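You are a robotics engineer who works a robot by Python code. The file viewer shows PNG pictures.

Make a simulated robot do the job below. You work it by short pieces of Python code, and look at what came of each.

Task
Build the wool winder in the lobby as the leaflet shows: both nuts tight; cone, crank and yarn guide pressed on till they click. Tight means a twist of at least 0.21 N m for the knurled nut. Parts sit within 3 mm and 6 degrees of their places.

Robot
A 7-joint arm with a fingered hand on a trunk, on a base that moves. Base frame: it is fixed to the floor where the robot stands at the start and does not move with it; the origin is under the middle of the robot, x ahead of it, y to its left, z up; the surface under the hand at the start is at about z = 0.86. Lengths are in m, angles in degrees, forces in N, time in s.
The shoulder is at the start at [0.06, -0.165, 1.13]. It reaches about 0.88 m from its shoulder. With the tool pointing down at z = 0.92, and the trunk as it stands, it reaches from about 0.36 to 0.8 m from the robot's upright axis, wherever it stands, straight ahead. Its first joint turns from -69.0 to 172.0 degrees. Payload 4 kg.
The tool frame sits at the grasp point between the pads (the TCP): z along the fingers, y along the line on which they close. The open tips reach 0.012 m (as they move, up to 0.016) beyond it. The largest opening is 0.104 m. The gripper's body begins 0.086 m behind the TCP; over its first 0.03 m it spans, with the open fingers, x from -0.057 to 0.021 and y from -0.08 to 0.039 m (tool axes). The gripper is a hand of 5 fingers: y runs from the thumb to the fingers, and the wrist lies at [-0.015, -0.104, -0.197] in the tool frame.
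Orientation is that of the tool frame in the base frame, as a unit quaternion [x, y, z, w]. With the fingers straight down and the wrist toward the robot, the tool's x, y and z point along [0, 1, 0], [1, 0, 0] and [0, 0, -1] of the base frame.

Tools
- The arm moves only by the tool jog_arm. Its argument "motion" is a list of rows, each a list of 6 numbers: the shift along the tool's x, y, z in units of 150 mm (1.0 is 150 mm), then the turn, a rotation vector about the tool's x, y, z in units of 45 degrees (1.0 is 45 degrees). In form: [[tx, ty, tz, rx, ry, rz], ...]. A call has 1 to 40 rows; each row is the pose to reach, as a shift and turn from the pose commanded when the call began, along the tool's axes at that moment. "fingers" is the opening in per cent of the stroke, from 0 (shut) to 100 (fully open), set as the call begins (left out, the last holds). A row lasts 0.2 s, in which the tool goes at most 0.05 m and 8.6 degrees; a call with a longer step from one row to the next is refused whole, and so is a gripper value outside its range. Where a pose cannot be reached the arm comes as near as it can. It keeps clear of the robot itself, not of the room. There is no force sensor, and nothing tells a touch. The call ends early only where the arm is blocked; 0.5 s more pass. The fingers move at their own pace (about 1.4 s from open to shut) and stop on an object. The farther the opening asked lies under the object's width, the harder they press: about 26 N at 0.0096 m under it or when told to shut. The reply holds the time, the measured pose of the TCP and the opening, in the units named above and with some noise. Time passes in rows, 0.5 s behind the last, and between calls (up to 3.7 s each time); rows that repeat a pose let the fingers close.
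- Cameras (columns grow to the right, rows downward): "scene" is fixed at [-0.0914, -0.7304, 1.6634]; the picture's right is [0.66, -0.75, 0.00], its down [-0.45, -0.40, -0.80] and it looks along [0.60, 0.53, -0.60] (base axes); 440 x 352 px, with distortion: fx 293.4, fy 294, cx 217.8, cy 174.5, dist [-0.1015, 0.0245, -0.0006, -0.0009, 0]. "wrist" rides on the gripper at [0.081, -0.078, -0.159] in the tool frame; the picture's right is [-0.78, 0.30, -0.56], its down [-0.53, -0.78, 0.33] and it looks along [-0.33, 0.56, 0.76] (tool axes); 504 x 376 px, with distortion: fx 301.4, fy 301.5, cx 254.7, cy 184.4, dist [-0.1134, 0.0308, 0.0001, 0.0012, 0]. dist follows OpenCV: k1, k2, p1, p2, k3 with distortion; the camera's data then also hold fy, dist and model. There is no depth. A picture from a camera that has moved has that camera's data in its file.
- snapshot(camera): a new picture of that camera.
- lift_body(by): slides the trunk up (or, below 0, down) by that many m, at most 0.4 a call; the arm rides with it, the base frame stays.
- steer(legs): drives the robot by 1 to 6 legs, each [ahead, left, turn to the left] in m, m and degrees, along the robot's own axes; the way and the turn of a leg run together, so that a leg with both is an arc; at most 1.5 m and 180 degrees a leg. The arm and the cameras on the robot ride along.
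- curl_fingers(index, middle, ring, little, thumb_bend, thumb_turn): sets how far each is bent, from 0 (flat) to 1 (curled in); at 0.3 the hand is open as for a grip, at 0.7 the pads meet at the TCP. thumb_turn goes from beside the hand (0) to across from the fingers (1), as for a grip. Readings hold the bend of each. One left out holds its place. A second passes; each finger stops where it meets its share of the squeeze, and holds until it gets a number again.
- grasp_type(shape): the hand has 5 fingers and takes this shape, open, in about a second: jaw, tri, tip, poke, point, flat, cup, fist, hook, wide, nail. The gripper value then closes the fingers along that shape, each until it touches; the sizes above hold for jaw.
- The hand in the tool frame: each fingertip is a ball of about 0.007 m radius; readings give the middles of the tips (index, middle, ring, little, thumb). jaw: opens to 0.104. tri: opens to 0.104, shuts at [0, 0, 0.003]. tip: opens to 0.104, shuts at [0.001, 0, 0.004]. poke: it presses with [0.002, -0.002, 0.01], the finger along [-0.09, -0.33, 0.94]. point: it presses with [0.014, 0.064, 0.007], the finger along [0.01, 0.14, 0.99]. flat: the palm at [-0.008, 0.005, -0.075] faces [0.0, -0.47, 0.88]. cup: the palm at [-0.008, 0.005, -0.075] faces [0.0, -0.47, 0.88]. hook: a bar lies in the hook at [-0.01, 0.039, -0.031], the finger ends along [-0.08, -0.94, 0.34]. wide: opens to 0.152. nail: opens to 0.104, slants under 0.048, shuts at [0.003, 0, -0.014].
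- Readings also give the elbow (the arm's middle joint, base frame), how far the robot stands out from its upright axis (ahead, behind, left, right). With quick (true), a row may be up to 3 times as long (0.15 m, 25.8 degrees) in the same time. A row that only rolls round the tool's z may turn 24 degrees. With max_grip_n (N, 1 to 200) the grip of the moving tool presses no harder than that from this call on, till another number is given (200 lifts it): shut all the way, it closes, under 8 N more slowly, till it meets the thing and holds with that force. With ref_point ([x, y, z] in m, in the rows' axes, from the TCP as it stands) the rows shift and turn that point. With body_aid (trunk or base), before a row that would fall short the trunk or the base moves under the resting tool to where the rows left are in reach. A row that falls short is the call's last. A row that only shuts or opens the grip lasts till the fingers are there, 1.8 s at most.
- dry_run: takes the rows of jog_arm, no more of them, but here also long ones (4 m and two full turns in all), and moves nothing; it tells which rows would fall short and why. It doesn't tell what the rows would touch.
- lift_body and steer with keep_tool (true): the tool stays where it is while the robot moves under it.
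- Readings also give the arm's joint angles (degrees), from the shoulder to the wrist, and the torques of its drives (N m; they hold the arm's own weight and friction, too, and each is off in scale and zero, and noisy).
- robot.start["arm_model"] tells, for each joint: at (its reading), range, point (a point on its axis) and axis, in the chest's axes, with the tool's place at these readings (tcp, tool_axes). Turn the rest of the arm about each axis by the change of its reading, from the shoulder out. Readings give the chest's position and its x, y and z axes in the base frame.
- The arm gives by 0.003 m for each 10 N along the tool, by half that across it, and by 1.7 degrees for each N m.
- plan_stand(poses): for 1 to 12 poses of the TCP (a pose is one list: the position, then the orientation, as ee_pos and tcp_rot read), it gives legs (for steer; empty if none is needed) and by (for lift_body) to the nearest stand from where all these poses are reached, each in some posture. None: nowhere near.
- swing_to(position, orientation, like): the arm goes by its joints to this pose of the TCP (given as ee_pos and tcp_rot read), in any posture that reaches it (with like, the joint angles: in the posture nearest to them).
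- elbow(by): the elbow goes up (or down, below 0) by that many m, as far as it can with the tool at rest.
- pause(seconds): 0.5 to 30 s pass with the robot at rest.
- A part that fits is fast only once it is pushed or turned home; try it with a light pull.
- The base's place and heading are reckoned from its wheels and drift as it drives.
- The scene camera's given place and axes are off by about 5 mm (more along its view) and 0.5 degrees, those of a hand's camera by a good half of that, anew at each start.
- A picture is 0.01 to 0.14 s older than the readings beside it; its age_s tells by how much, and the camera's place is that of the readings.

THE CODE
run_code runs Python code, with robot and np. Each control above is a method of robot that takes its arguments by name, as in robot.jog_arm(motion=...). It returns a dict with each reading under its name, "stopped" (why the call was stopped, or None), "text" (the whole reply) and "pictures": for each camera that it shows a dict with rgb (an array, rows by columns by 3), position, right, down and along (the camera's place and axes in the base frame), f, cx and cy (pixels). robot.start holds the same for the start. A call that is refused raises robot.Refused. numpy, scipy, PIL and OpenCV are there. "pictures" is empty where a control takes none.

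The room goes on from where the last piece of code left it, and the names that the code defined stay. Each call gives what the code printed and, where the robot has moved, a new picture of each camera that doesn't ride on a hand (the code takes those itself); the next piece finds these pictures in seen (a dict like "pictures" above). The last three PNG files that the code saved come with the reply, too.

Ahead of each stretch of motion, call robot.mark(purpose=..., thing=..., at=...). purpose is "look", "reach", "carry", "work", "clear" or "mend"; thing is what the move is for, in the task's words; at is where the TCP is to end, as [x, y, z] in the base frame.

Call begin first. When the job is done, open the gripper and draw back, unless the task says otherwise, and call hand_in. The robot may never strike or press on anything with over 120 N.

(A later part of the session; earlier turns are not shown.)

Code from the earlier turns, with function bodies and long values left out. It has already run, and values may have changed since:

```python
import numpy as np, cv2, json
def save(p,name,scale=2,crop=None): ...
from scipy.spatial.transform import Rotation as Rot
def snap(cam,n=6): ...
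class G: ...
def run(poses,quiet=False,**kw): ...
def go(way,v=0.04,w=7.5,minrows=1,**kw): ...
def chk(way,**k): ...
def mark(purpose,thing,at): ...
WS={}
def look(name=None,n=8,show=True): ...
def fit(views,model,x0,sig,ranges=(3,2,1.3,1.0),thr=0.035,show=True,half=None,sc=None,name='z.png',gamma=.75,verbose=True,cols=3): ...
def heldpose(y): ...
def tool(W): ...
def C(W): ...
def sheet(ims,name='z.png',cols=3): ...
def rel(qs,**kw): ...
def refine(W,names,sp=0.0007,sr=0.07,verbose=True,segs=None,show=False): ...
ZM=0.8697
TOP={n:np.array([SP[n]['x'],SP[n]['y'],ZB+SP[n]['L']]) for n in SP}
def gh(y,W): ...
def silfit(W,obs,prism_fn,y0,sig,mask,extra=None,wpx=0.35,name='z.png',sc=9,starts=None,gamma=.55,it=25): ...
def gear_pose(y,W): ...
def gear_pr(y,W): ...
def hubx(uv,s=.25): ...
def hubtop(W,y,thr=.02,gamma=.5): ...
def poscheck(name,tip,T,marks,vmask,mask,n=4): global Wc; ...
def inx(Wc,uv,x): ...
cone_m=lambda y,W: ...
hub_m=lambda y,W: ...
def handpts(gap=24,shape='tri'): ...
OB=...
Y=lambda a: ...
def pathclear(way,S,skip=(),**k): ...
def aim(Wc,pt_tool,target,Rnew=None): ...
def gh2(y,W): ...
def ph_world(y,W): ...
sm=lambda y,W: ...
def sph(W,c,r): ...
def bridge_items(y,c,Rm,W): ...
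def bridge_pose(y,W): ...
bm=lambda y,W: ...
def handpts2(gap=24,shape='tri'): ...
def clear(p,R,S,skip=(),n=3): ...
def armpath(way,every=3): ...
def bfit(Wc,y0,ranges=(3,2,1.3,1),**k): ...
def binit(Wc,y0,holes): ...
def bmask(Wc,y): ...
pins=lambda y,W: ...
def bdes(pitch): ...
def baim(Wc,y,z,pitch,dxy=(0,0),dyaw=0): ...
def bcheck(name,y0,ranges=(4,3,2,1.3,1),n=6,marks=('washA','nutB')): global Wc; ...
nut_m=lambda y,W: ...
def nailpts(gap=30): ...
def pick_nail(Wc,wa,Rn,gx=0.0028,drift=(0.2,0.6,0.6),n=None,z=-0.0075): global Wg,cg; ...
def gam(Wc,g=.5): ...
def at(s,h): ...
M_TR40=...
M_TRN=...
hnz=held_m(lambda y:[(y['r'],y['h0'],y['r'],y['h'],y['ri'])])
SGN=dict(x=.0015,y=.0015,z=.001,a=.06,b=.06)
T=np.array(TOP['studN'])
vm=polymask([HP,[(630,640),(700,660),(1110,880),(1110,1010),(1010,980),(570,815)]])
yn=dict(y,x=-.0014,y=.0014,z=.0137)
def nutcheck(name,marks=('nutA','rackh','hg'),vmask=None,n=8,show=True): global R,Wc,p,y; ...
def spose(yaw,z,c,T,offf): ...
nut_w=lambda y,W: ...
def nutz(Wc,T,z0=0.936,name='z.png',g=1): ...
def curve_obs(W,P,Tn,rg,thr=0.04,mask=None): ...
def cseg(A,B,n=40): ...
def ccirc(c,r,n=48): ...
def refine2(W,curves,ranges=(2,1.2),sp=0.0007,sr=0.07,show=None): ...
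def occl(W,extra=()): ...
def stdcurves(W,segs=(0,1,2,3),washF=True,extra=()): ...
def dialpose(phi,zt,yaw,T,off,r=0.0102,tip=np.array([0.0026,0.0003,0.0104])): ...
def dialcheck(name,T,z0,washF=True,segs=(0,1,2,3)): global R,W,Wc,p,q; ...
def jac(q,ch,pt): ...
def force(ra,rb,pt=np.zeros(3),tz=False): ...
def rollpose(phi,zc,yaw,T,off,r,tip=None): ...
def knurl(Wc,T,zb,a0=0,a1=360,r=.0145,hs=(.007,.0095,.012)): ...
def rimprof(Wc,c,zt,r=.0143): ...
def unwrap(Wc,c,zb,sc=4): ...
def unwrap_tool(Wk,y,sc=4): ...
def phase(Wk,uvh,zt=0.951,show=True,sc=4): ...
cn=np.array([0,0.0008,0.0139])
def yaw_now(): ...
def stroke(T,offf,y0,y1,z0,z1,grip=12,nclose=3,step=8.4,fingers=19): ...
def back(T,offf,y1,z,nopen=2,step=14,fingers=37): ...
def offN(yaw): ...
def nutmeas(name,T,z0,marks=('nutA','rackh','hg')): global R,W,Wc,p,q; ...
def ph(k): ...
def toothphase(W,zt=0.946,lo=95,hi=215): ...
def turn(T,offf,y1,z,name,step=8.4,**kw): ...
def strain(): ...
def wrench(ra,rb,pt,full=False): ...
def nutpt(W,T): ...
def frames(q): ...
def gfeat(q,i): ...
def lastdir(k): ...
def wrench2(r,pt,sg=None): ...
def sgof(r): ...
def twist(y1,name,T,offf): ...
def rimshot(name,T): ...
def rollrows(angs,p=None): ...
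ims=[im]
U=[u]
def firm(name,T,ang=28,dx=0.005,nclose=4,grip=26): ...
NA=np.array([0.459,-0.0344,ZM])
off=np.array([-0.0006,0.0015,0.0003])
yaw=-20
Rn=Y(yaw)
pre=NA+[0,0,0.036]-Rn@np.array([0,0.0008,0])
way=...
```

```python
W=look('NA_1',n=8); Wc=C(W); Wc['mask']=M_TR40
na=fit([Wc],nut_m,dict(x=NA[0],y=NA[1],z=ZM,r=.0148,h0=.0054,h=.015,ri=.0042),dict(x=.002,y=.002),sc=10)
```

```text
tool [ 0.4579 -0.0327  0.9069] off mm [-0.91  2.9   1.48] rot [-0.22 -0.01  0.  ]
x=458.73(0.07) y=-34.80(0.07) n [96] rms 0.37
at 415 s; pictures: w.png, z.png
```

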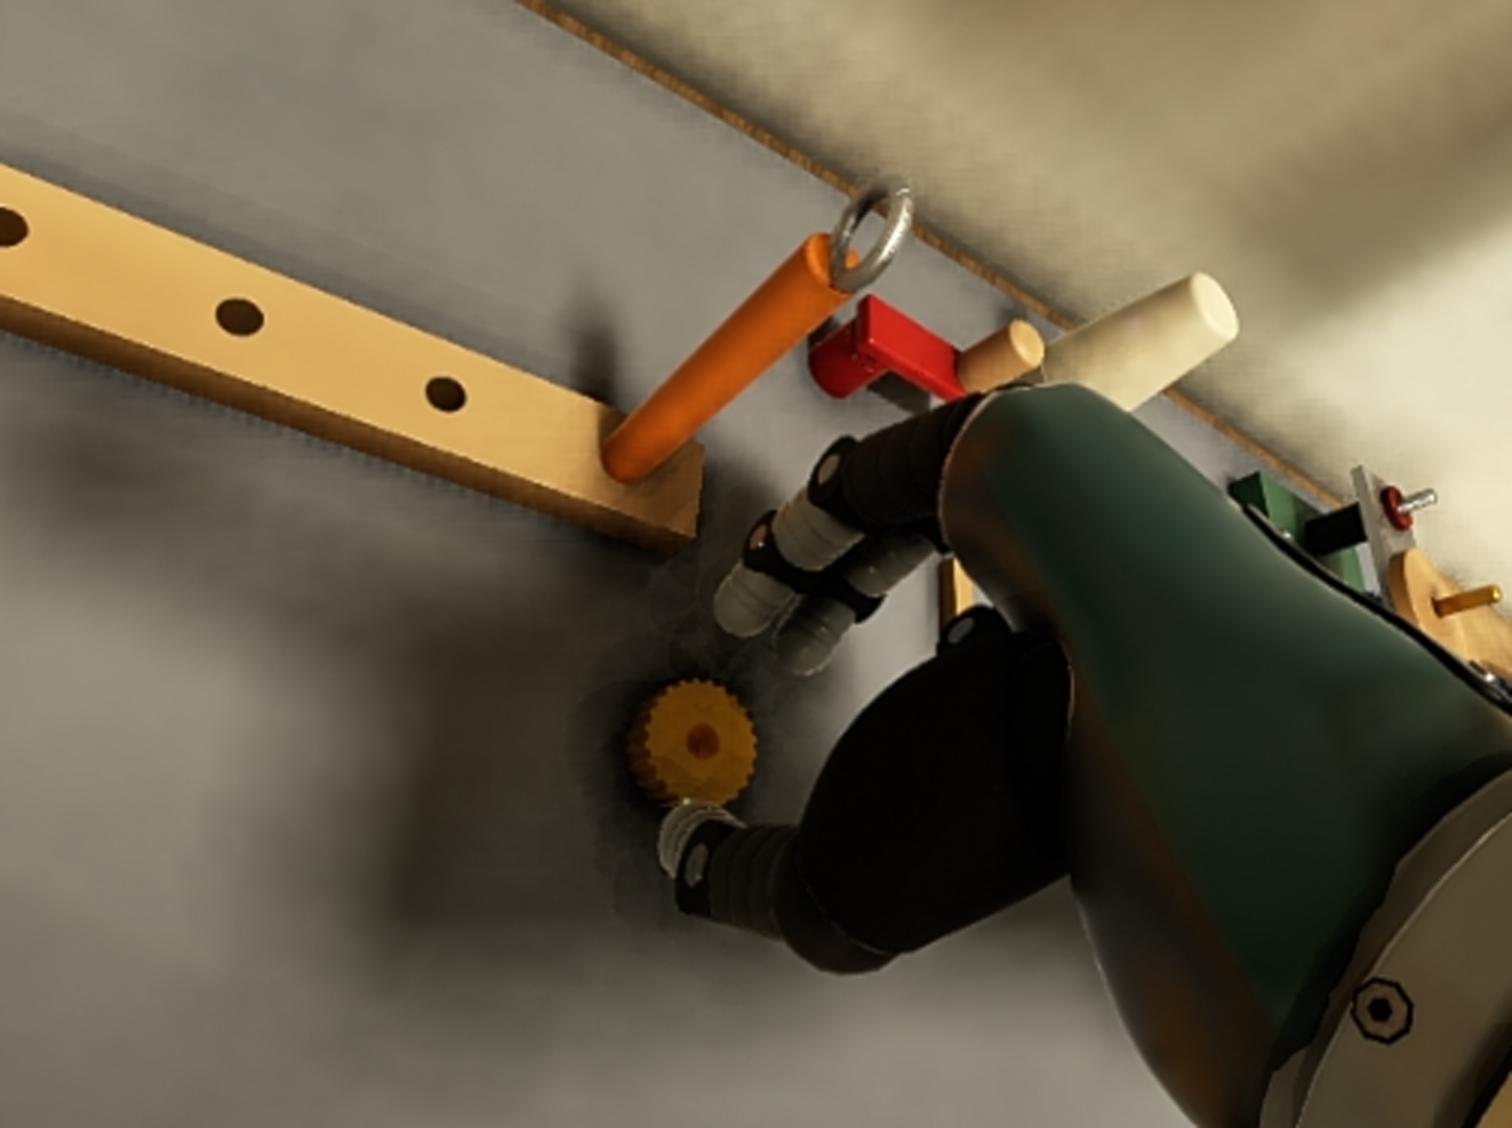

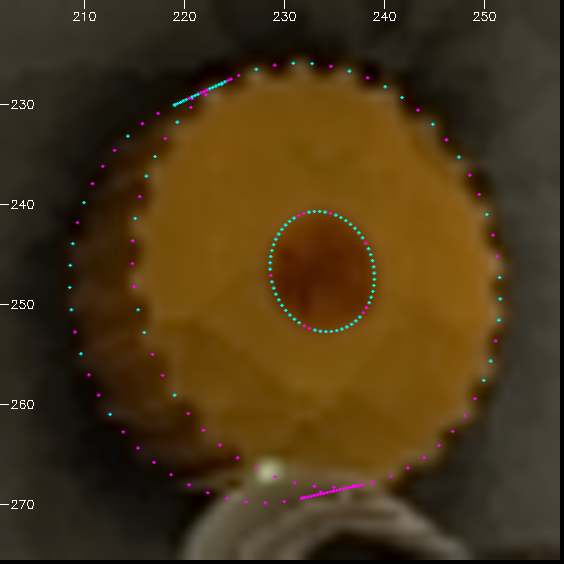

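```python
import inspect
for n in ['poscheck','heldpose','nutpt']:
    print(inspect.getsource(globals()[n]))
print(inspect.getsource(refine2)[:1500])
print('na',na); print('yn',yn); print('SGN',SGN); print('cn',cn); print('T',T); print('vm',type(vm))
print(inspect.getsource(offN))
print('OB',OB); print('TOP',TOP)
save(WS['NA_1'],'w.png',3)
S_=snap('scene',6); save(S_,'s.png',3)
```

```text
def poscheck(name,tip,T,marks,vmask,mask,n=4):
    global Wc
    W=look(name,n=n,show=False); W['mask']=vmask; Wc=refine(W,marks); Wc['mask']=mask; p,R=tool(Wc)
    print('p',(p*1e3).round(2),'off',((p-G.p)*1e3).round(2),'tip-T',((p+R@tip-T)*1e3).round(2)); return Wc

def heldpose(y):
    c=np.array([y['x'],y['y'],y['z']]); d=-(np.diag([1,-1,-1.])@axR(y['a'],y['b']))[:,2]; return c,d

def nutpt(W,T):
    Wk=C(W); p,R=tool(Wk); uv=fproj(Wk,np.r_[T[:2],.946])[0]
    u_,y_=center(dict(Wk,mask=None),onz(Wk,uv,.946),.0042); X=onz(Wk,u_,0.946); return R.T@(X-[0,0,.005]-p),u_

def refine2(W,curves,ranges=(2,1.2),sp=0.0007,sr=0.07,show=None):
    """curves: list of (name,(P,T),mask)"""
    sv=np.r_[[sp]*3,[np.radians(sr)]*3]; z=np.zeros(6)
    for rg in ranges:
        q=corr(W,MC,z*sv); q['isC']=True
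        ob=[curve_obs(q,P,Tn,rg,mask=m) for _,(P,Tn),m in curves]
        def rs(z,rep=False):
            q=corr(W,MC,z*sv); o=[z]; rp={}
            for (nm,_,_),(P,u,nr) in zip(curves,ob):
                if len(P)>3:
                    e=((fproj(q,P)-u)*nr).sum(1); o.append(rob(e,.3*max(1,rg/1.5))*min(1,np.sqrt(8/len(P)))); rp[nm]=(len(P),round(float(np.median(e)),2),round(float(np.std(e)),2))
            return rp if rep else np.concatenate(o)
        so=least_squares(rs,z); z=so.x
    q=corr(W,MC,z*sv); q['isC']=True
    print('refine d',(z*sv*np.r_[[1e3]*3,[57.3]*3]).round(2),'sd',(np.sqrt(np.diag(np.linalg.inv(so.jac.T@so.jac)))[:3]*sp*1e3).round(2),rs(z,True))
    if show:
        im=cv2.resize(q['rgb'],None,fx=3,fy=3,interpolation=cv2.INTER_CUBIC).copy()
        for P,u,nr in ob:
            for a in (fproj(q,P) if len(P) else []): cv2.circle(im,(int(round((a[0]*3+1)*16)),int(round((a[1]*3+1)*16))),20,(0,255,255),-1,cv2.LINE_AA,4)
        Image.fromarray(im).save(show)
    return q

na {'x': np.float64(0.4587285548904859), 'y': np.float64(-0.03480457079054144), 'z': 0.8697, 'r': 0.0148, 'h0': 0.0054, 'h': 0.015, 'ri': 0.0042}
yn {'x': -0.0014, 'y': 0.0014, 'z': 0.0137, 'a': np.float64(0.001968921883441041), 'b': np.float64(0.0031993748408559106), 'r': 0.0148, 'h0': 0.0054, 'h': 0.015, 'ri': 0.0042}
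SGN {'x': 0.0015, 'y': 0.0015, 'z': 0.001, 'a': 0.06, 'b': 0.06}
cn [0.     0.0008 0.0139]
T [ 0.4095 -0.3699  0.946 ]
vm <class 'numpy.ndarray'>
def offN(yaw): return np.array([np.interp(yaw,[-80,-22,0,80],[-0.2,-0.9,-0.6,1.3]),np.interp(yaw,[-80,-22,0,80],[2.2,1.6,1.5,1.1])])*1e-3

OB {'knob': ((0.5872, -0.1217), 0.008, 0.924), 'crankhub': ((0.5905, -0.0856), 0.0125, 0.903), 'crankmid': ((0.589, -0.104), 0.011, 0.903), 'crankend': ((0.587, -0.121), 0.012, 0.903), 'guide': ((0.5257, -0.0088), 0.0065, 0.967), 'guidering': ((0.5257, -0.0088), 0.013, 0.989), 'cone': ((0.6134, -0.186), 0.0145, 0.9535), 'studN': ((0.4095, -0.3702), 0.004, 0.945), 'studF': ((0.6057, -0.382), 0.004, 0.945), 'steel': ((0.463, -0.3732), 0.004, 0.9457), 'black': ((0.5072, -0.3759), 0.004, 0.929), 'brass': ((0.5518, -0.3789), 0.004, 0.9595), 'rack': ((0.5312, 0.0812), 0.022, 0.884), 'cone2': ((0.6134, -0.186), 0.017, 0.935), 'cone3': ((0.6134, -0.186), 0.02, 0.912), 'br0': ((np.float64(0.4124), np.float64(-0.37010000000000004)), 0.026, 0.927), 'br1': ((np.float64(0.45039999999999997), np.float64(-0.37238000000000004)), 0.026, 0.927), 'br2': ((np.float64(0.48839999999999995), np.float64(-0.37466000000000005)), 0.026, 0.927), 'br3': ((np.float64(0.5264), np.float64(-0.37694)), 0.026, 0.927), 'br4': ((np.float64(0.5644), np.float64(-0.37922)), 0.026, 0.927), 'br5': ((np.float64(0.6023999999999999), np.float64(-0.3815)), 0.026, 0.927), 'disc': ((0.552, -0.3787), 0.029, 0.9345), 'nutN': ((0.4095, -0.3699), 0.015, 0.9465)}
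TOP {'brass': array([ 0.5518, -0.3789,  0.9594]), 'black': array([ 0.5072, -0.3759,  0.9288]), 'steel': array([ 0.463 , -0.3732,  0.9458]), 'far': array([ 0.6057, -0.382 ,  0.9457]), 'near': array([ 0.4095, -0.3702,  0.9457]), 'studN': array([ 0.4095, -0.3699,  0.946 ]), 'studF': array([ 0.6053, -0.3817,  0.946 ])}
at 415 s; pictures: w.png, s.png
```

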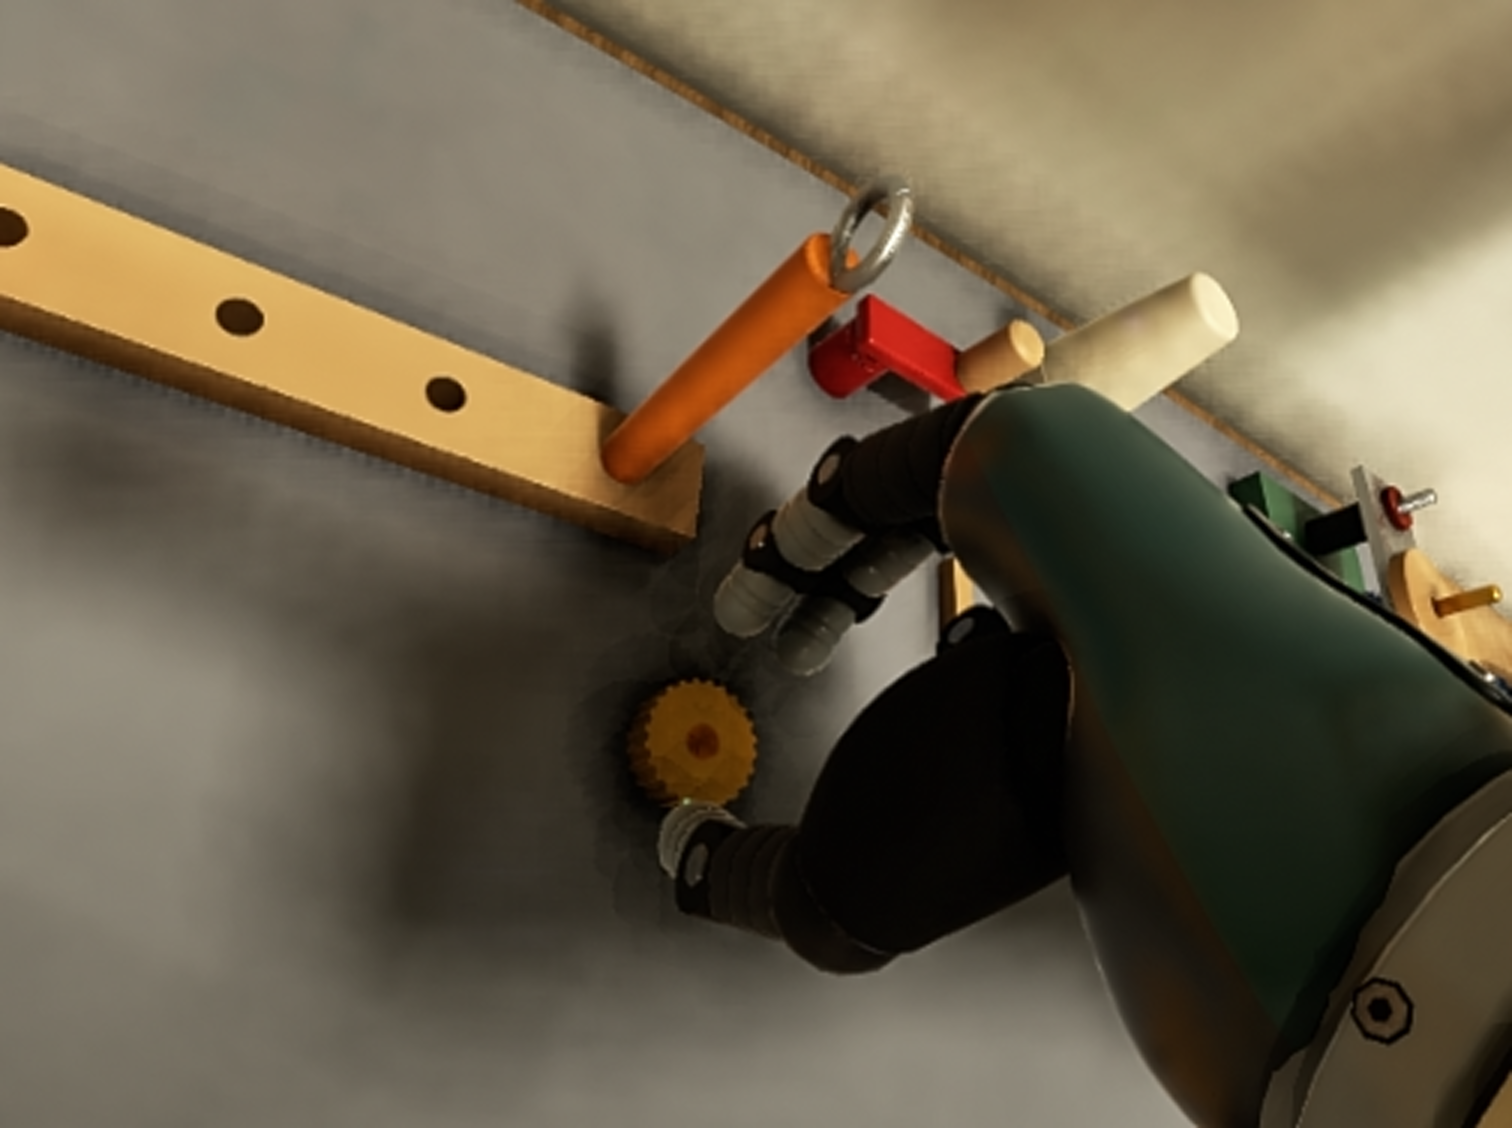

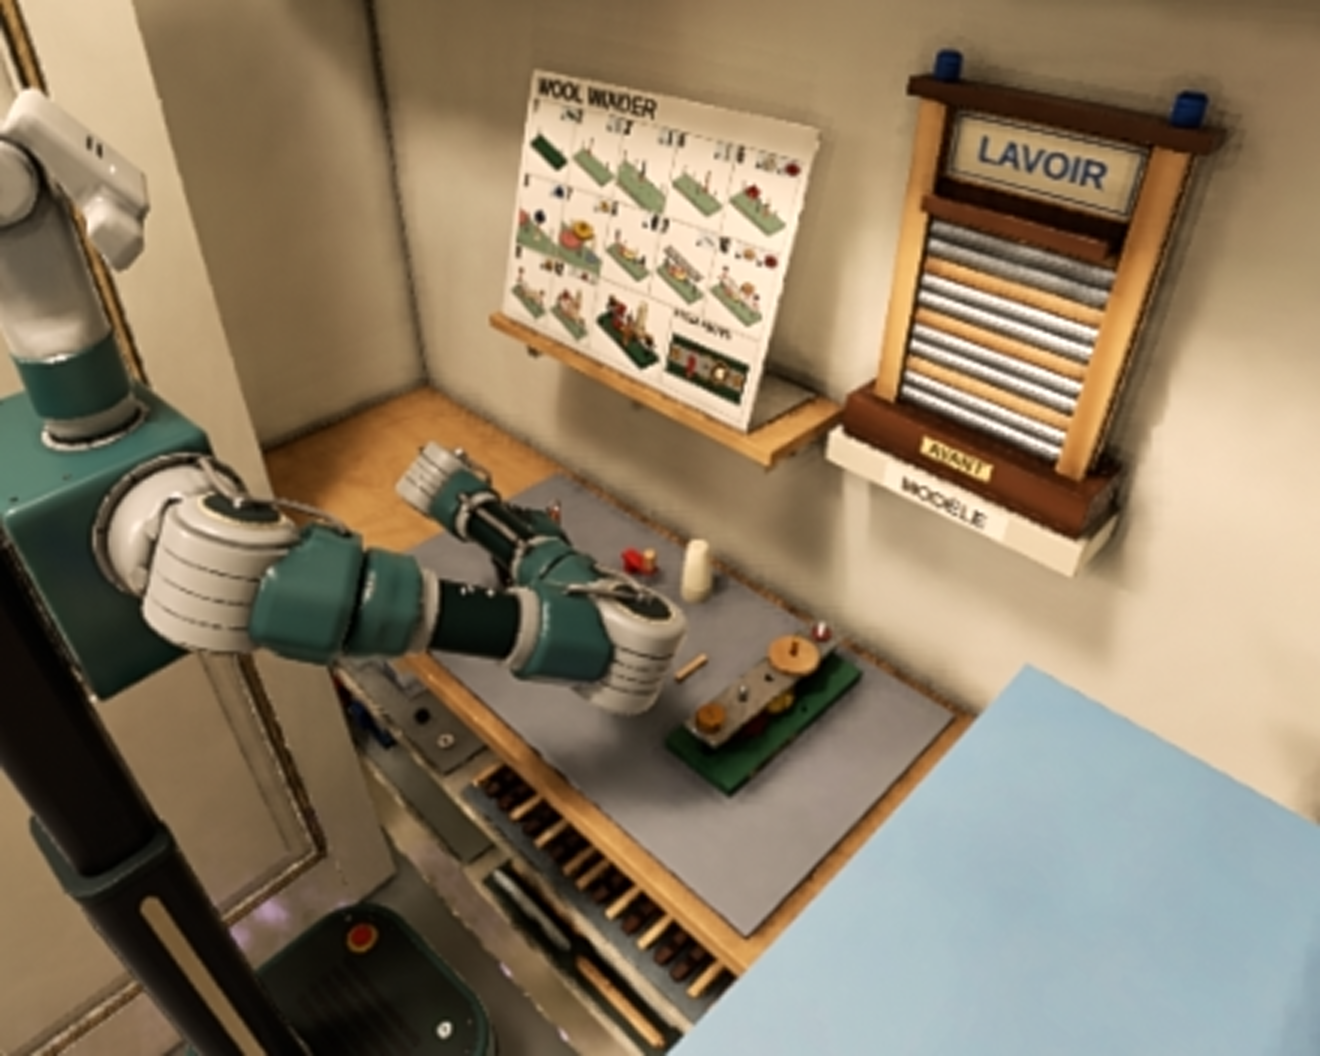

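```python
c=np.array([na['x'],na['y'],ZM])
e=aim(Wc,np.array([0.0002,0.0008,0.0139]),c-np.array([0,0.0002,0.0009]),Y(-20))
print(e[0],G.p)
go([e],v=0.008,fingers=36)
W=look('NA_2',n=6,show=False); W['mask']=M_TR40
Wc=refine(W,['nutA','rackh']); Wc['mask']=M_TR40
y=fit([Wc],nut_m,na,dict(x=.001,y=.001),sc=10)
p,R=tool(Wc); print('nut in tool',(R.T@(np.array([y['x'],y['y'],ZM])-p)*1e3).round(2))
```

```text
[ 0.4588 -0.0378  0.8812] [ 0.4588 -0.0356  0.9054]
t 417.0 stop None pos [ 0.4585 -0.0356  0.8822] err mm [-0.3  2.2  1. ] rot [-0.2 -0.   0.1] gap 0.0373 q [56.5, 32.6, -85.1, 119.5, 22.6, -100.6, 101.1]
tool [ 0.4584 -0.0358  0.8819] off mm [-0.4   2.03  0.64] rot [-0.12  0.07 -0.05]
refine d [ 0.27  0.27  0.    0.02 -0.02 -0.02] sd [0.22 0.24 0.2 ] {'nutA': [-0.0, 0.0], 'rackh': [0.0, -0.0]} []
x=459.02(0.07) y=-34.29(0.07) n [96] rms 0.44
nut in tool [ 1.2  -0.1  12.15]
at 417 s; pictures: scene, z.png
```

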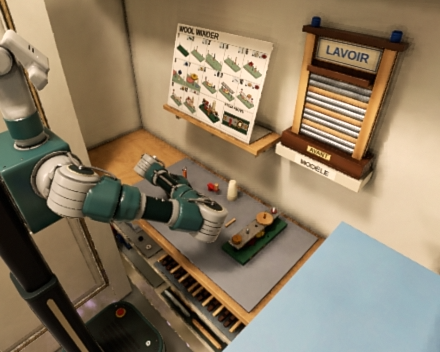

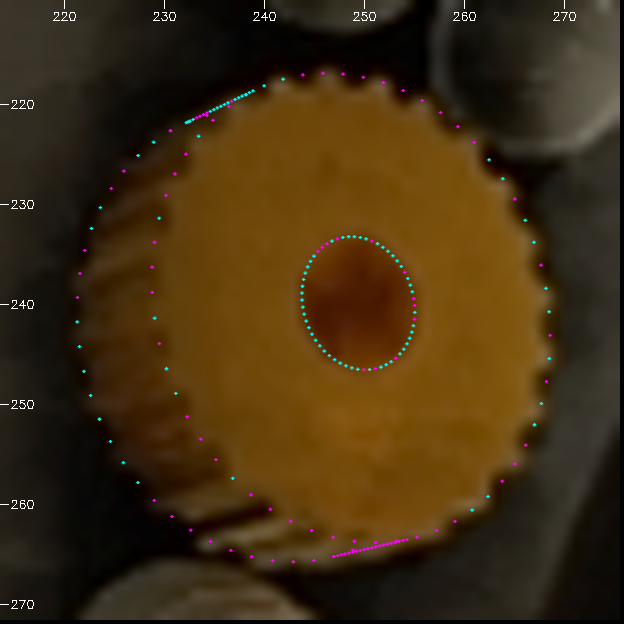

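```python
c=np.array([y['x'],y['y'],ZM])
e=aim(Wc,np.array([0.0002,0.0008,0.0139]),c,None)
print((e[0]-G.p)*1e3)
run([(e[0],G.R)]*4,fingers=19,max_grip_n=10)
mark('carry','knurled nut',[0.6053,-0.3817,0.9506])
rel([(0,0,4),(0,0,11),(0,0,18)])
OB.pop('nutA',None)
W=look('NA_3',n=8,show=False); Wc=C(W); Wc['mask']=M_TRN
yn2=fit([Wc],hnz,dict(yn,x=0.,y=.0008,z=.0139,a=0,b=0),SGN,sc=10)
print(heldpose(yn2),G.last['fingertips'])
```

```text
[-0.4944  1.2474  1.756 ]
t 418.3 stop None pos [ 0.4586 -0.0371  0.8823] err mm [ 0.3 -0.5 -0.7] rot [-0.2 -0.1 -0. ] gap 0.0236 q [56.5, 32.4, -85.1, 119.6, 22.5, -100.9, 101.2]
t 419.4 stop None pos [ 0.4587 -0.0351  0.9002] err mm [ 0.4  1.5 -0.8] rot [-0.2 -0.1 -0. ] gap 0.0209 q [58.3, 32.3, -84.3, 121.1, 24.6, -102.8, 101.2]
tool [ 0.4574 -0.0336  0.9009] off mm [-0.96  2.92 -0.12] rot [-0.18 -0.16 -0.04]
x=-0.43(0.44) y=1.54(0.57) z=14.02(0.73) a=-38.15(24.04) b=22.18(18.00) n [76] rms 0.28
(array([-0.0004,  0.0015,  0.014 ]), array([-0.0222,  0.0381,  0.999 ])) [[0.0084, 0.0165, 0.0035], [-0.009, 0.0173, 0.0043], [-0.0255, -0.0049, -0.0653], [-0.036, -0.0046, -0.0698], [-0.0008, -0.0211, 0.0027]]
at 419 s; pictures: scene, z.png
```

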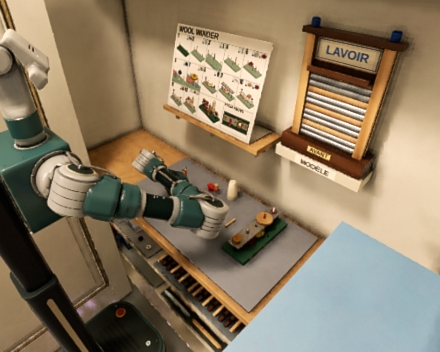

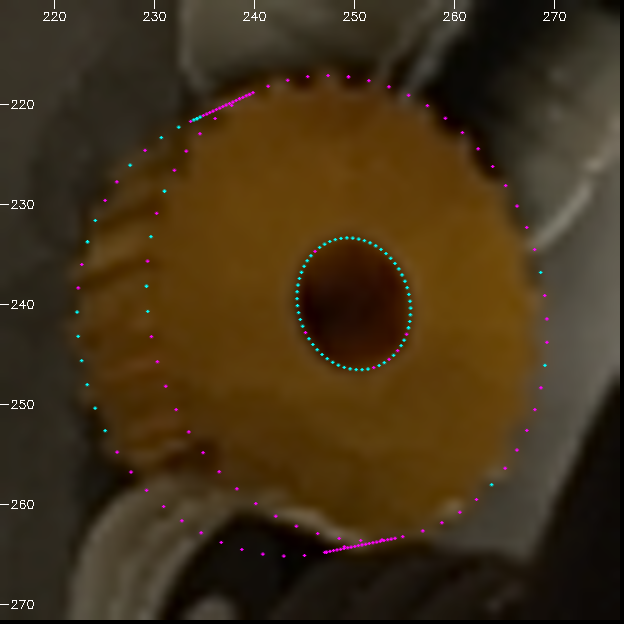

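```python
T=TOP['studF'].copy()
S36=handpts2(38); S20=handpts2(22)
def lpose(yaw,ly,lx,ztip,T=T):
    """tool pose: yaw, lean about tool y (ly) and x (lx); mean tip centre (0,.8,3.5) on the stud's axis at ztip"""
    Rw=Y(yaw)@Rot.from_euler('yx',[ly,lx],degrees=True).as_matrix()
    return np.r_[T[:2],ztip]-Rw@np.array([0,.0008,.0035]),Rw
for yaw in (-60,-50,-40,-30,-18,0,15,35,45,55,65,75):
    for ly in ((0,6,12,-6,-12) if abs(yaw)>17 else (0,)):
        p_,R_=lpose(yaw,ly,0,0.9435)
        print(yaw,ly,'wrist',(p_+R_@np.array([-.015,-.104,-.197])).round(3),clear(p_,R_,S36,skip=('studF',),n=4))
```

```text
-60 0 wrist [ 0.54  -0.298  1.144] [(-35.1, 'shelf'), (-32.7, 'bracket'), (9.0, 'br5'), (10.4, 'disc')]
-60 6 wrist [ 0.522 -0.309  1.141] [(-19.8, 'shelf'), (-12.7, 'bracket'), (8.1, 'br5'), (10.3, 'disc')]
-60 12 wrist [ 0.504 -0.319  1.136] [(-16.9, 'bracket'), (-2.0, 'shelf'), (7.2, 'br5'), (10.3, 'disc')]
-60 -6 wrist [ 0.558 -0.288  1.144] [(-51.1, 'bracket'), (-40.5, 'shelf'), (8.2, 'br5'), (10.4, 'disc')]
-60 -12 wrist [ 0.576 -0.277  1.143] [(-58.0, 'bracket'), (-38.7, 'shelf'), (7.4, 'br5'), (7.7, 'wall')]
-50 0 wrist [ 0.526 -0.311  1.144] [(-25.1, 'shelf'), (-16.2, 'bracket'), (6.6, 'disc'), (9.0, 'br5')]
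-50 6 wrist [ 0.51  -0.324  1.141] [(-10.9, 'bracket'), (-9.6, 'shelf'), (6.5, 'disc'), (8.1, 'br5')]
-50 12 wrist [ 0.495 -0.338  1.136] [(-16.9, 'bracket'), (6.5, 'disc'), (7.2, 'br5'), (8.9, 'shelf')]
-50 -6 wrist [ 0.543 -0.298  1.144] [(-37.1, 'shelf'), (-35.4, 'bracket'), (6.6, 'disc'), (8.2, 'br5')]
-50 -12 wrist [ 0.559 -0.284  1.143] [(-51.6, 'bracket'), (-38.7, 'shelf'), (6.7, 'disc'), (7.4, 'br5')]
-40 0 wrist [ 0.515 -0.326  1.144] [(-15.0, 'shelf'), (-5.2, 'bracket'), (3.6, 'disc'), (9.0, 'br4')]
-40 6 wrist [ 0.502 -0.342  1.141] [(-10.9, 'bracket'), (2.1, 'shelf'), (3.6, 'disc'), (8.1, 'br5')]
-40 12 wrist [ 0.489 -0.358  1.136] [(-16.9, 'bracket'), (3.5, 'disc'), (7.2, 'br5'), (9.0, 'br4')]
-40 -6 wrist [ 0.529 -0.31   1.144] [(-27.4, 'shelf'), (-19.0, 'bracket'), (3.6, 'disc'), (8.3, 'br5')]
-40 -12 wrist [ 0.542 -0.294  1.143] [(-35.5, 'shelf'), (-35.4, 'bracket'), (3.6, 'disc'), (7.4, 'br5')]
-30 0 wrist [ 0.507 -0.342  1.144] [(-3.0, 'bracket'), (-3.0, 'shelf'), (1.9, 'disc'), (9.0, 'br4')]
-30 6 wrist [ 0.497 -0.36   1.141] [(-10.9, 'bracket'), (1.9, 'disc'), (8.2, 'br5'), (9.0, 'br4')]
-30 12 wrist [ 0.486 -0.378  1.136] [(-7.3, 'bracket'), (1.9, 'disc'), (7.3, 'br5'), (8.0, 'brass')]
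-30 -6 wrist [ 0.518 -0.324  1.144] [(-17.4, 'shelf'), (-2.4, 'bracket'), (1.9, 'disc'), (8.3, 'br5')]
-30 -12 wrist [ 0.528 -0.306  1.143] [(-25.7, 'shelf'), (-19.5, 'bracket'), (1.9, 'disc'), (7.4, 'br5')]
-18 0 wrist [ 0.501 -0.364  1.144] [(1.5, 'disc'), (3.2, 'bracket'), (5.2, 'brass'), (9.0, 'br4')]
-18 6 wrist [ 0.495 -0.383  1.141] [(1.5, 'disc'), (3.7, 'brass'), (3.9, 'bracket'), (8.2, 'br5')]
-18 12 wrist [ 0.488 -0.403  1.136] [(1.5, 'disc'), (2.2, 'brass'), (7.3, 'br5'), (9.0, 'br4')]
-18 -6 wrist [ 0.507 -0.344  1.144] [(-3.0, 'shelf'), (1.5, 'disc'), (6.8, 'brass'), (8.3, 'br5')]
-18 -12 wrist [ 0.514 -0.324  1.143] [(-13.4, 'shelf'), (0.5, 'bracket'), (1.5, 'disc'), (7.4, 'br5')]
0 0 wrist [ 0.5   -0.397  1.144] [(1.3, 'brass'), (1.5, 'disc'), (9.0, 'br4'), (9.0, 'br5')]
15 0 wrist [ 0.508 -0.423  1.144] [(1.5, 'disc'), (6.8, 'brass'), (9.0, 'br4'), (9.0, 'br5')]
35 0 wrist [ 0.528 -0.454  1.144] [(4.0, 'disc'), (9.0, 'br4'), (9.0, 'br5'), (9.2, 'shelf2')]
35 6 wrist [ 0.54  -0.471  1.141] [(-2.4, 'shelf2'), (4.0, 'disc'), (8.2, 'br5'), (9.0, 'br4')]
35 12 wrist [ 0.552 -0.488  1.136] [(-12.7, 'shelf2'), (4.0, 'disc'), (7.3, 'wall'), (7.4, 'br5')]
35 -6 wrist [ 0.516 -0.437  1.144] [(3.9, 'disc'), (8.2, 'br5'), (9.0, 'br4'), (17.3, 'brass')]
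35 -12 wrist [ 0.504 -0.42   1.143] [(3.9, 'disc'), (7.3, 'br5'), (9.0, 'br4'), (15.1, 'brass')]
45 0 wrist [ 0.542 -0.466  1.144] [(-4.5, 'shelf2'), (7.1, 'disc'), (9.0, 'br5'), (9.6, 'br4')]
45 6 wrist [ 0.557 -0.481  1.141] [(-18.6, 'shelf2'), (7.1, 'disc'), (8.1, 'wall'), (8.2, 'br5')]
45 12 wrist [ 0.571 -0.496  1.136] [(-30.5, 'shelf2'), (1.6, 'wall'), (7.2, 'disc'), (7.3, 'br5')]
45 -6 wrist [ 0.527 -0.452  1.144] [(7.1, 'disc'), (8.1, 'br5'), (9.6, 'br4'), (10.3, 'shelf2')]
45 -12 wrist [ 0.512 -0.437  1.143] [(7.0, 'disc'), (7.3, 'br5'), (9.6, 'br4'), (22.0, 'brass')]
55 0 wrist [ 0.557 -0.476  1.144] [(-20.0, 'shelf2'), (9.0, 'br5'), (10.9, 'disc'), (11.4, 'br4')]
55 6 wrist [ 0.575 -0.488  1.141] [(-35.8, 'shelf2'), (5.2, 'wall'), (8.2, 'br5'), (11.0, 'disc')]
55 12 wrist [ 0.591 -0.5    1.136] [(-44.0, 'shelf2'), (-2.3, 'wall'), (7.3, 'br5'), (11.0, 'disc')]
55 -6 wrist [ 0.54  -0.464  1.144] [(-3.0, 'shelf2'), (8.1, 'br5'), (10.9, 'disc'), (11.4, 'br4')]
55 -12 wrist [ 0.523 -0.452  1.143] [(7.3, 'br5'), (10.9, 'disc'), (11.3, 'br4'), (14.3, 'shelf2')]
65 0 wrist [ 0.575 -0.483  1.144] [(-36.7, 'shelf2'), (9.0, 'br5'), (12.6, 'wall'), (14.0, 'br4')]
65 6 wrist [ 0.594 -0.492  1.141] [(-49.2, 'shelf2'), (3.9, 'wall'), (8.2, 'br5'), (14.0, 'br4')]
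65 12 wrist [ 0.612 -0.5    1.136] [(-44.5, 'shelf2'), (-4.2, 'wall'), (7.3, 'br5'), (14.0, 'br4')]
65 -6 wrist [ 0.556 -0.474  1.144] [(-18.1, 'shelf2'), (8.1, 'br5'), (14.0, 'br4'), (15.1, 'disc')]
65 -12 wrist [ 0.537 -0.465  1.143] [(0.9, 'shelf2'), (7.3, 'br5'), (13.9, 'br4'), (15.0, 'disc')]
75 0 wrist [ 0.593 -0.487  1.144] [(-51.6, 'shelf2'), (9.0, 'br5'), (13.6, 'wall'), (17.0, 'br4')]
75 6 wrist [ 0.613 -0.492  1.141] [(-49.3, 'shelf2'), (4.5, 'wall'), (8.1, 'br5'), (17.0, 'br4')]
75 12 wrist [ 0.633 -0.498  1.136] [(-44.5, 'shelf2'), (-14.6, 'wall'), (7.2, 'br5'), (17.1, 'br4')]
75 -6 wrist [ 0.572 -0.481  1.144] [(-34.7, 'shelf2'), (8.1, 'br5'), (17.0, 'br4'), (19.3, 'disc')]
75 -12 wrist [ 0.552 -0.476  1.143] [(-14.5, 'shelf2'), (7.3, 'br5'), (16.9, 'br4'), (19.3, 'disc')]
at 419 s; pictures: none, as the robot has not moved
```

```python
cn=np.array([0.,0.0009,0.0139])
nutS=np.array([[0.011*np.cos(a),0.0009+0.011*np.sin(a),z,0.004] for a in np.linspace(0,6.28,10) for z in (0.003,0.010)])
SN=np.vstack([S20,nutS])
offF=lambda yaw:np.array([0.0,0.0013])
pe,Re=spose(28,T[2]+0.005+0.0139-0.0009,cn,T,offF)
way=[(np.array([0.462,-0.06,0.925]),G.rfix.T@Y(-17)),(np.array([0.50,-0.18,0.965]),G.rfix.T@Y(0)),(np.array([0.57,-0.32,0.975]),G.rfix.T@Y(22)),(np.array([0.598,-0.372,0.971]),Re),(pe,Re)]
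pathclear(way,SN); r=chk(way); armpath(way,4); print(pe)
```

```text
[(6.0, 'studF'), (17.4, 'brass'), (18.1, 'shelf2'), (19.4, 'disc'), (21.7, 'guidering'), (22.8, 'wall'), (22.9, 'br5')]
11 every row is in reach

[  62.   36.  -85.  123.   28. -100.  100.] 0.0 elbow [ 0.31 -0.35  1.11] wrist [ 0.36 -0.03  1.12]
[ 68.  66. -80. 122.  45. -66.  62.] 0.0 elbow [ 0.21 -0.47  1.19] wrist [ 0.4  -0.21  1.16]
[ 66.  71. -72.  91.  86. -49.  -5.] 0.0 elbow [ 0.18 -0.48  1.2 ] wrist [ 0.49 -0.39  1.17]
[ 63.  66. -66.  76.  96. -52. -26.] 0.0 elbow [ 0.2  -0.47  1.18]
[ 0.6045 -0.3834  0.964 ]
at 419 s; pictures: scene
```

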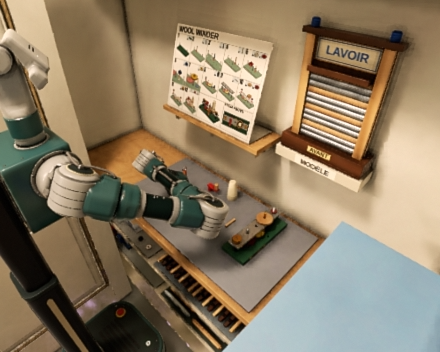

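```python
mark('carry','knurled nut',pe)
go(way,v=0.035,w=6)
W=look('NF_1',n=8); W['mask']=M_TRN
ex=[((T[0],T[1]),.016,.950,.967)]
Wc=refine2(W,stdcurves(W,washF=False,extra=ex),show='r.png'); Wc['mask']=M_TRN; p,R=tool(Wc)
y=fit([Wc],hnz,dict(yn,x=0.,y=.0009,z=.0139,a=0,b=0),dict(SGN,x=.0007,y=.0007,z=.001),sc=10)
c_,d_=heldpose(y); print('p',p,'off',(p-G.p)*1e3,'nut-T',((p+R@c_-T)*1e3).round(2),'axis',(R@d_).round(3))
```

```text
t 422.5 stop None pos [ 0.6032 -0.3828  0.9648] err mm [-1.3  0.6  0.8] rot [-0.1 -0.3 -0. ] gap 0.0187 q [68.0, 67.9, -72.6, 78.3, 96.6, -50.4, -24.1]
tool [ 0.6043 -0.3825  0.9657] off mm [-0.23  0.95  1.73] rot [-0.2  -0.19 -0.22]
refine d [ 0.47 -0.5  -0.3  -0.02  0.01  0.09] sd [0.24 0.25 0.17] {'p0': (23, -0.02, 0.26), 'p1': (7, 0.09, 0.04), 'p2': (13, 0.16, 0.12), 's0': (5, 0.03, 0.28), 's1': (5, 0.01, 0.11), 's3': (4, 0.03, 0.09), 'disc': (37, 0.22, 0.25), 'hg': (12, 0.2, 0.31)}
x=-0.06(0.39) y=0.80(0.47) z=13.18(0.61) a=-49.88(26.47) b=39.81(19.06) n [67] rms 0.34
p [ 0.6048 -0.3829  0.9654] off [0.2606 0.5582 1.4201] nut-T [ 0.23 -0.87  6.24] axis [ 0.065 -0.014 -0.998]
at 423 s; pictures: scene, w.png, r.png, z.png
```

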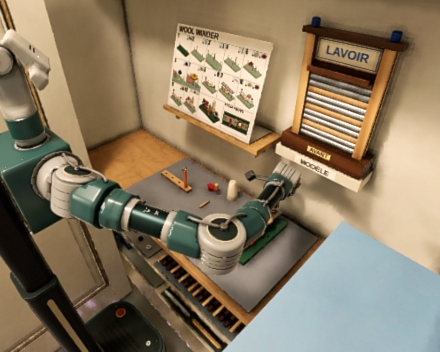

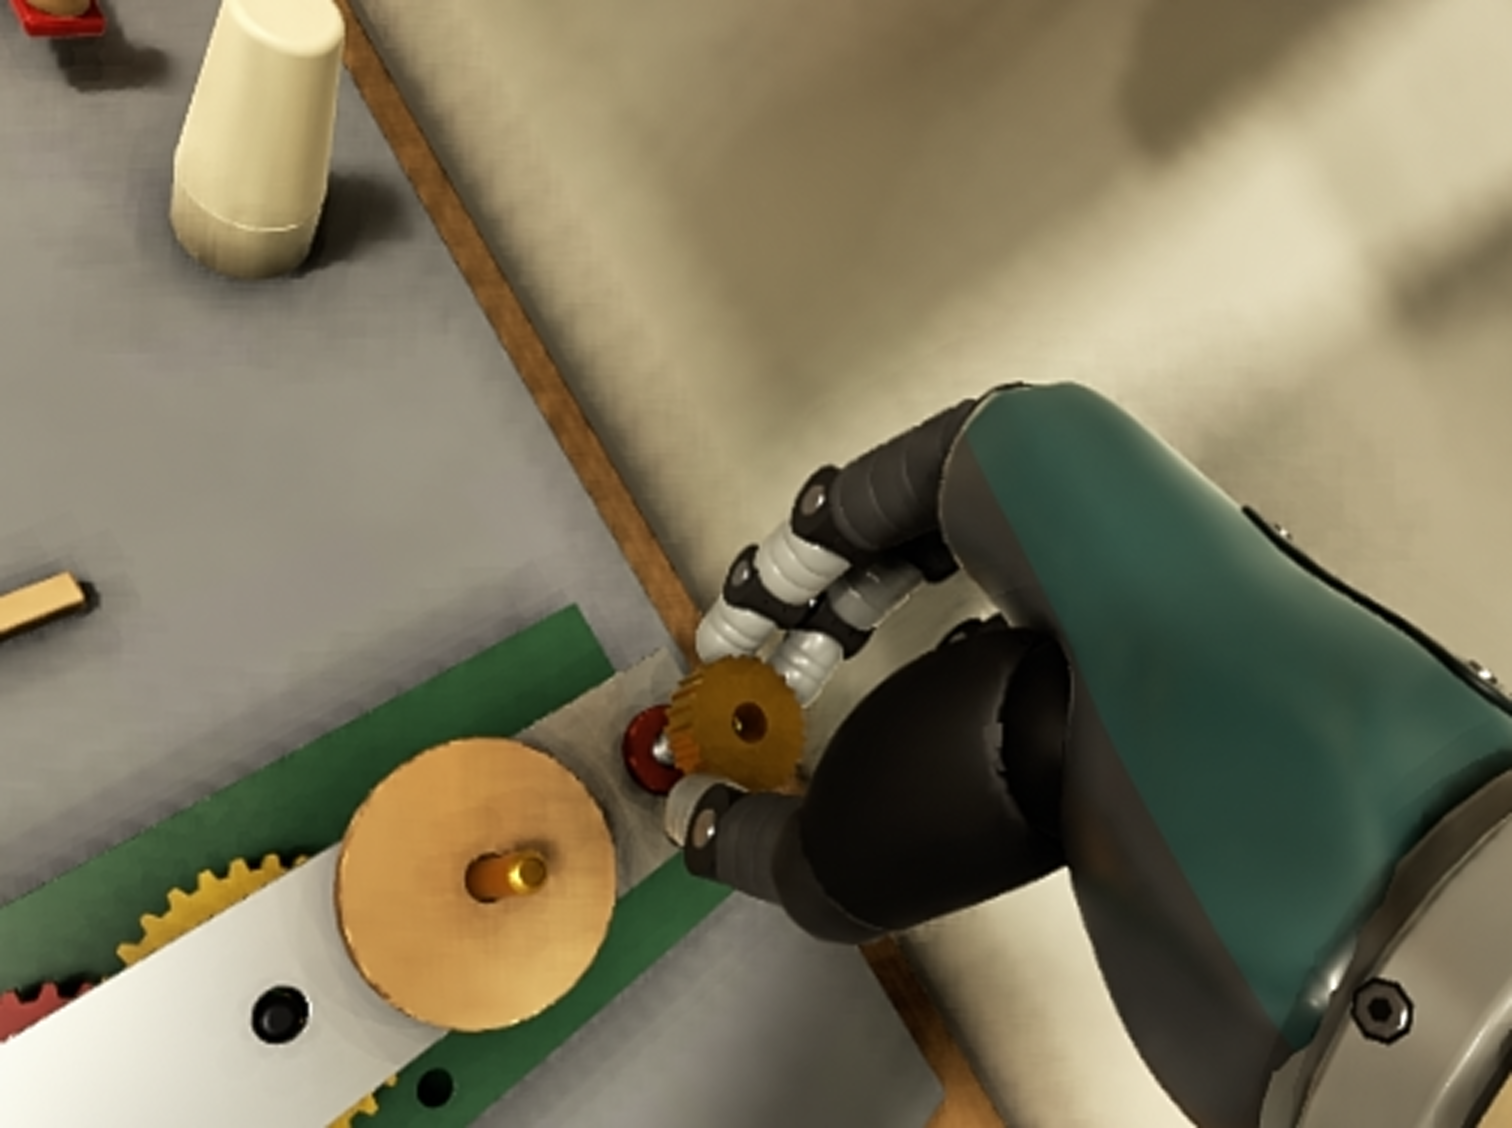

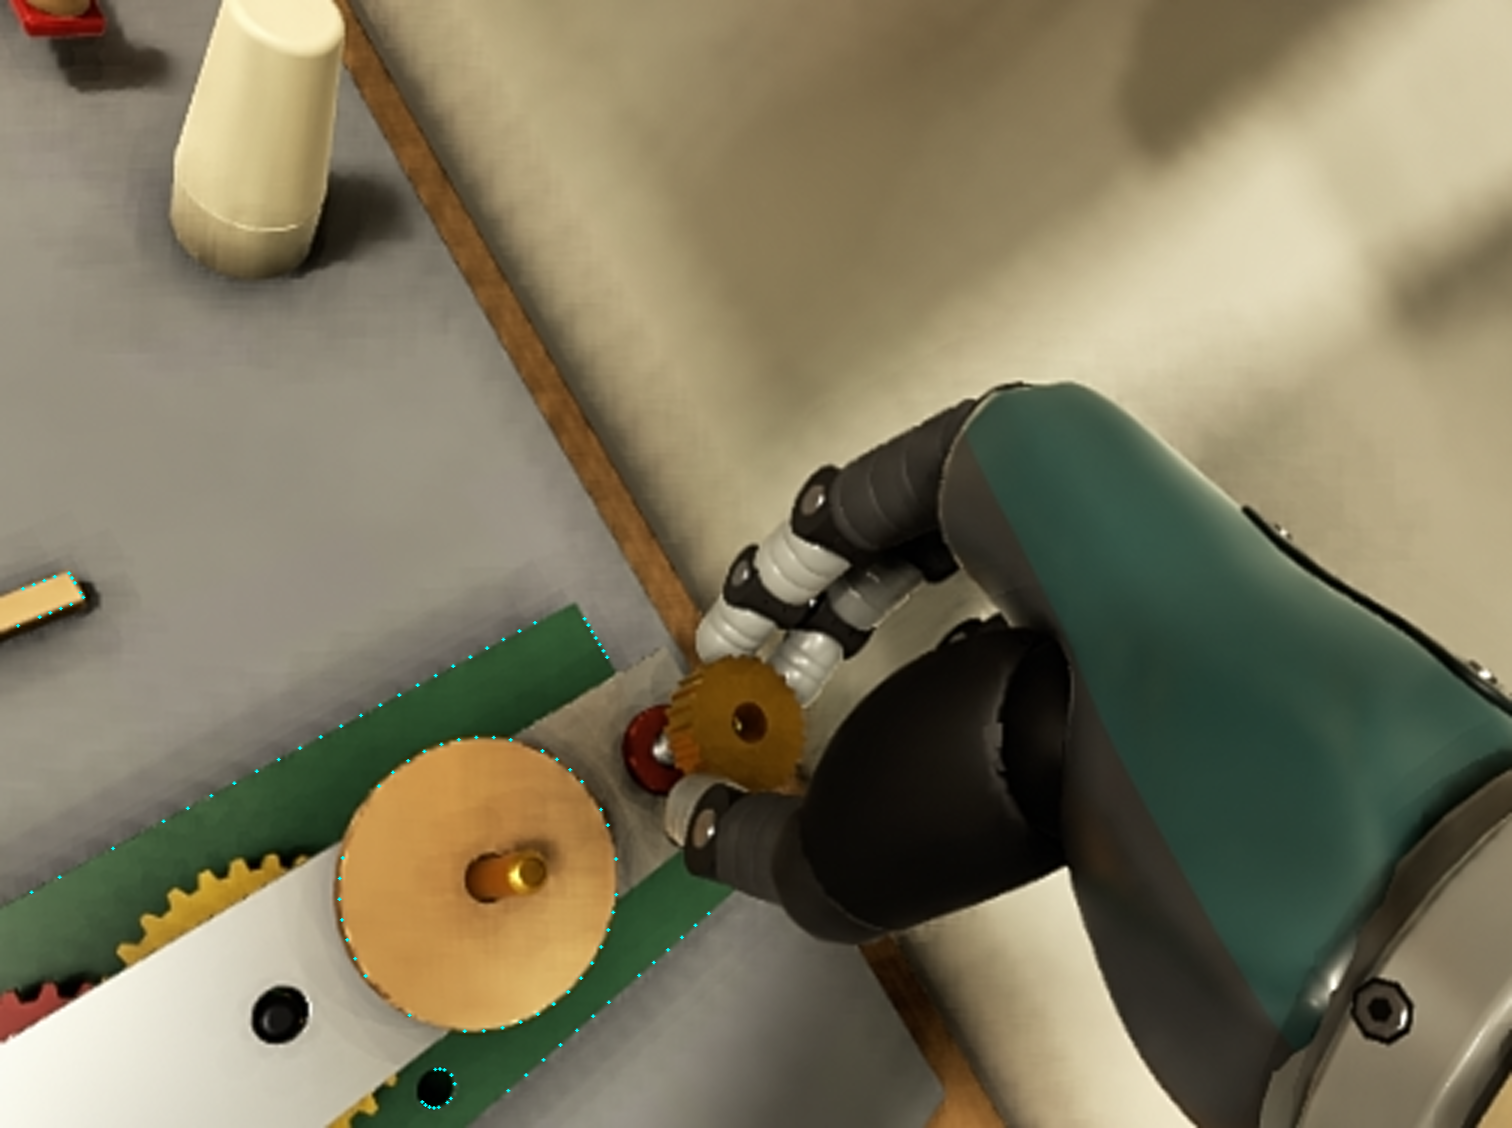

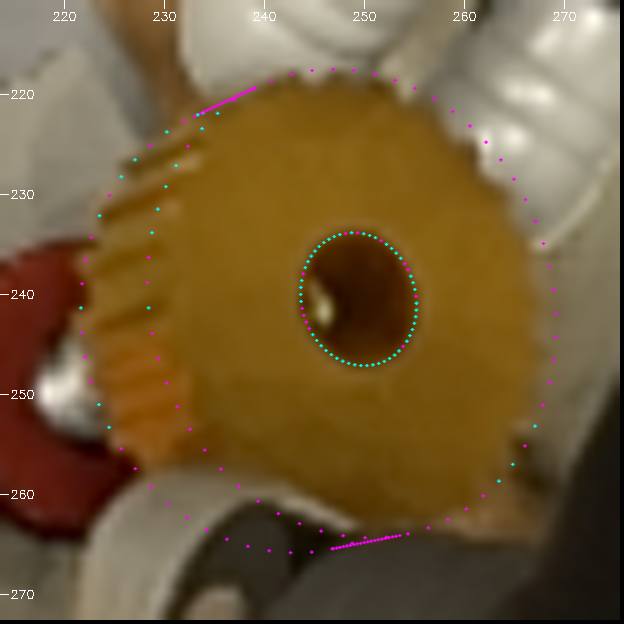

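```python
print(G.last['fingertips'])
rel([(-0.1,0.8,-2.5),(-0.1,0.8,-5.5),(-0.1,0.8,-7.5),(-0.1,0.8,-9.5)])
def farcheck(name,n=6,held=True,show=True):
    global Wc,y,p,R
    W=look(name,n=n,show=False); W['mask']=M_TRN
    Wc=refine2(W,stdcurves(W,washF=False,extra=[((T[0],T[1]),.016,.931,.962)])); Wc['mask']=M_TRN; p,R=tool(Wc)
    y=fit([Wc],hnz,dict(yn,x=0.,y=.0009,z=.0139,a=0,b=0),dict(SGN,x=.0007,y=.0007,z=.0015),sc=10,name='z.png' if show else None)
    c_,d_=heldpose(y); print('p',p,'off',(p-G.p)*1e3,'nut-T',((p+R@c_-T)*1e3).round(2),'axis',(R@d_).round(3),(np.array(G.last['fingertips'])[[0,1,4]]*1e3).round(1).tolist())
    wrench2(G.last,np.array([0,0,.004]))
farcheck('NF_2')
```

```text
[[0.0098, 0.016, 0.0037], [-0.009, 0.0173, 0.0043], [-0.0248, -0.0053, -0.0631], [-0.0366, -0.0057, -0.0678], [-0.0008, -0.0211, 0.0027]]
t 423.8 stop None pos [ 0.6035 -0.3817  0.9561] err mm [-0.9  0.9  1.6] rot [-0.2 -0.1 -0.2] gap 0.0207 q [67.0, 67.6, -72.7, 78.0, 96.4, -49.3, -24.2]
tool [ 0.604  -0.3813  0.9551] off mm [-0.36  1.29  0.61] rot [-0.31 -0.25 -0.2 ]
refine d [ 0.8  -0.57  0.72  0.01  0.01  0.06] sd [0.23 0.24 0.16] {'p0': (24, 0.05, 0.28), 'p1': (7, 0.19, 0.09), 'p2': (13, 0.06, 0.11), 's0': (5, -0.11, 0.27), 's1': (6, 0.05, 0.11), 's3': (4, -0.02, 0.06), 'disc': (40, 0.25, 0.33), 'hg': (6, 0.54, 0.32)}
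x=-0.26(0.39) y=0.80(0.48) z=13.35(0.66) a=-13.44(22.06) b=28.47(16.87) n [79] rms 0.33
p [ 0.6049 -0.3818  0.9558] off [0.452  0.8475 1.3024] nut-T [ 0.43  0.02 -3.54] axis [ 0.029 -0.022 -0.999] [[9.8, 16.0, 3.7], [-9.0, 17.3, 4.3], [-0.4, -19.8, 2.7]]
F [ 0.6 -0.2 -0.8] Mz 0.057 sd [0.65 0.43 0.72 0.07] res [ 0.07  0.95 -0.27  0.52 -0.03  0.07  0.  ]
at 424 s; pictures: scene, z.png
```

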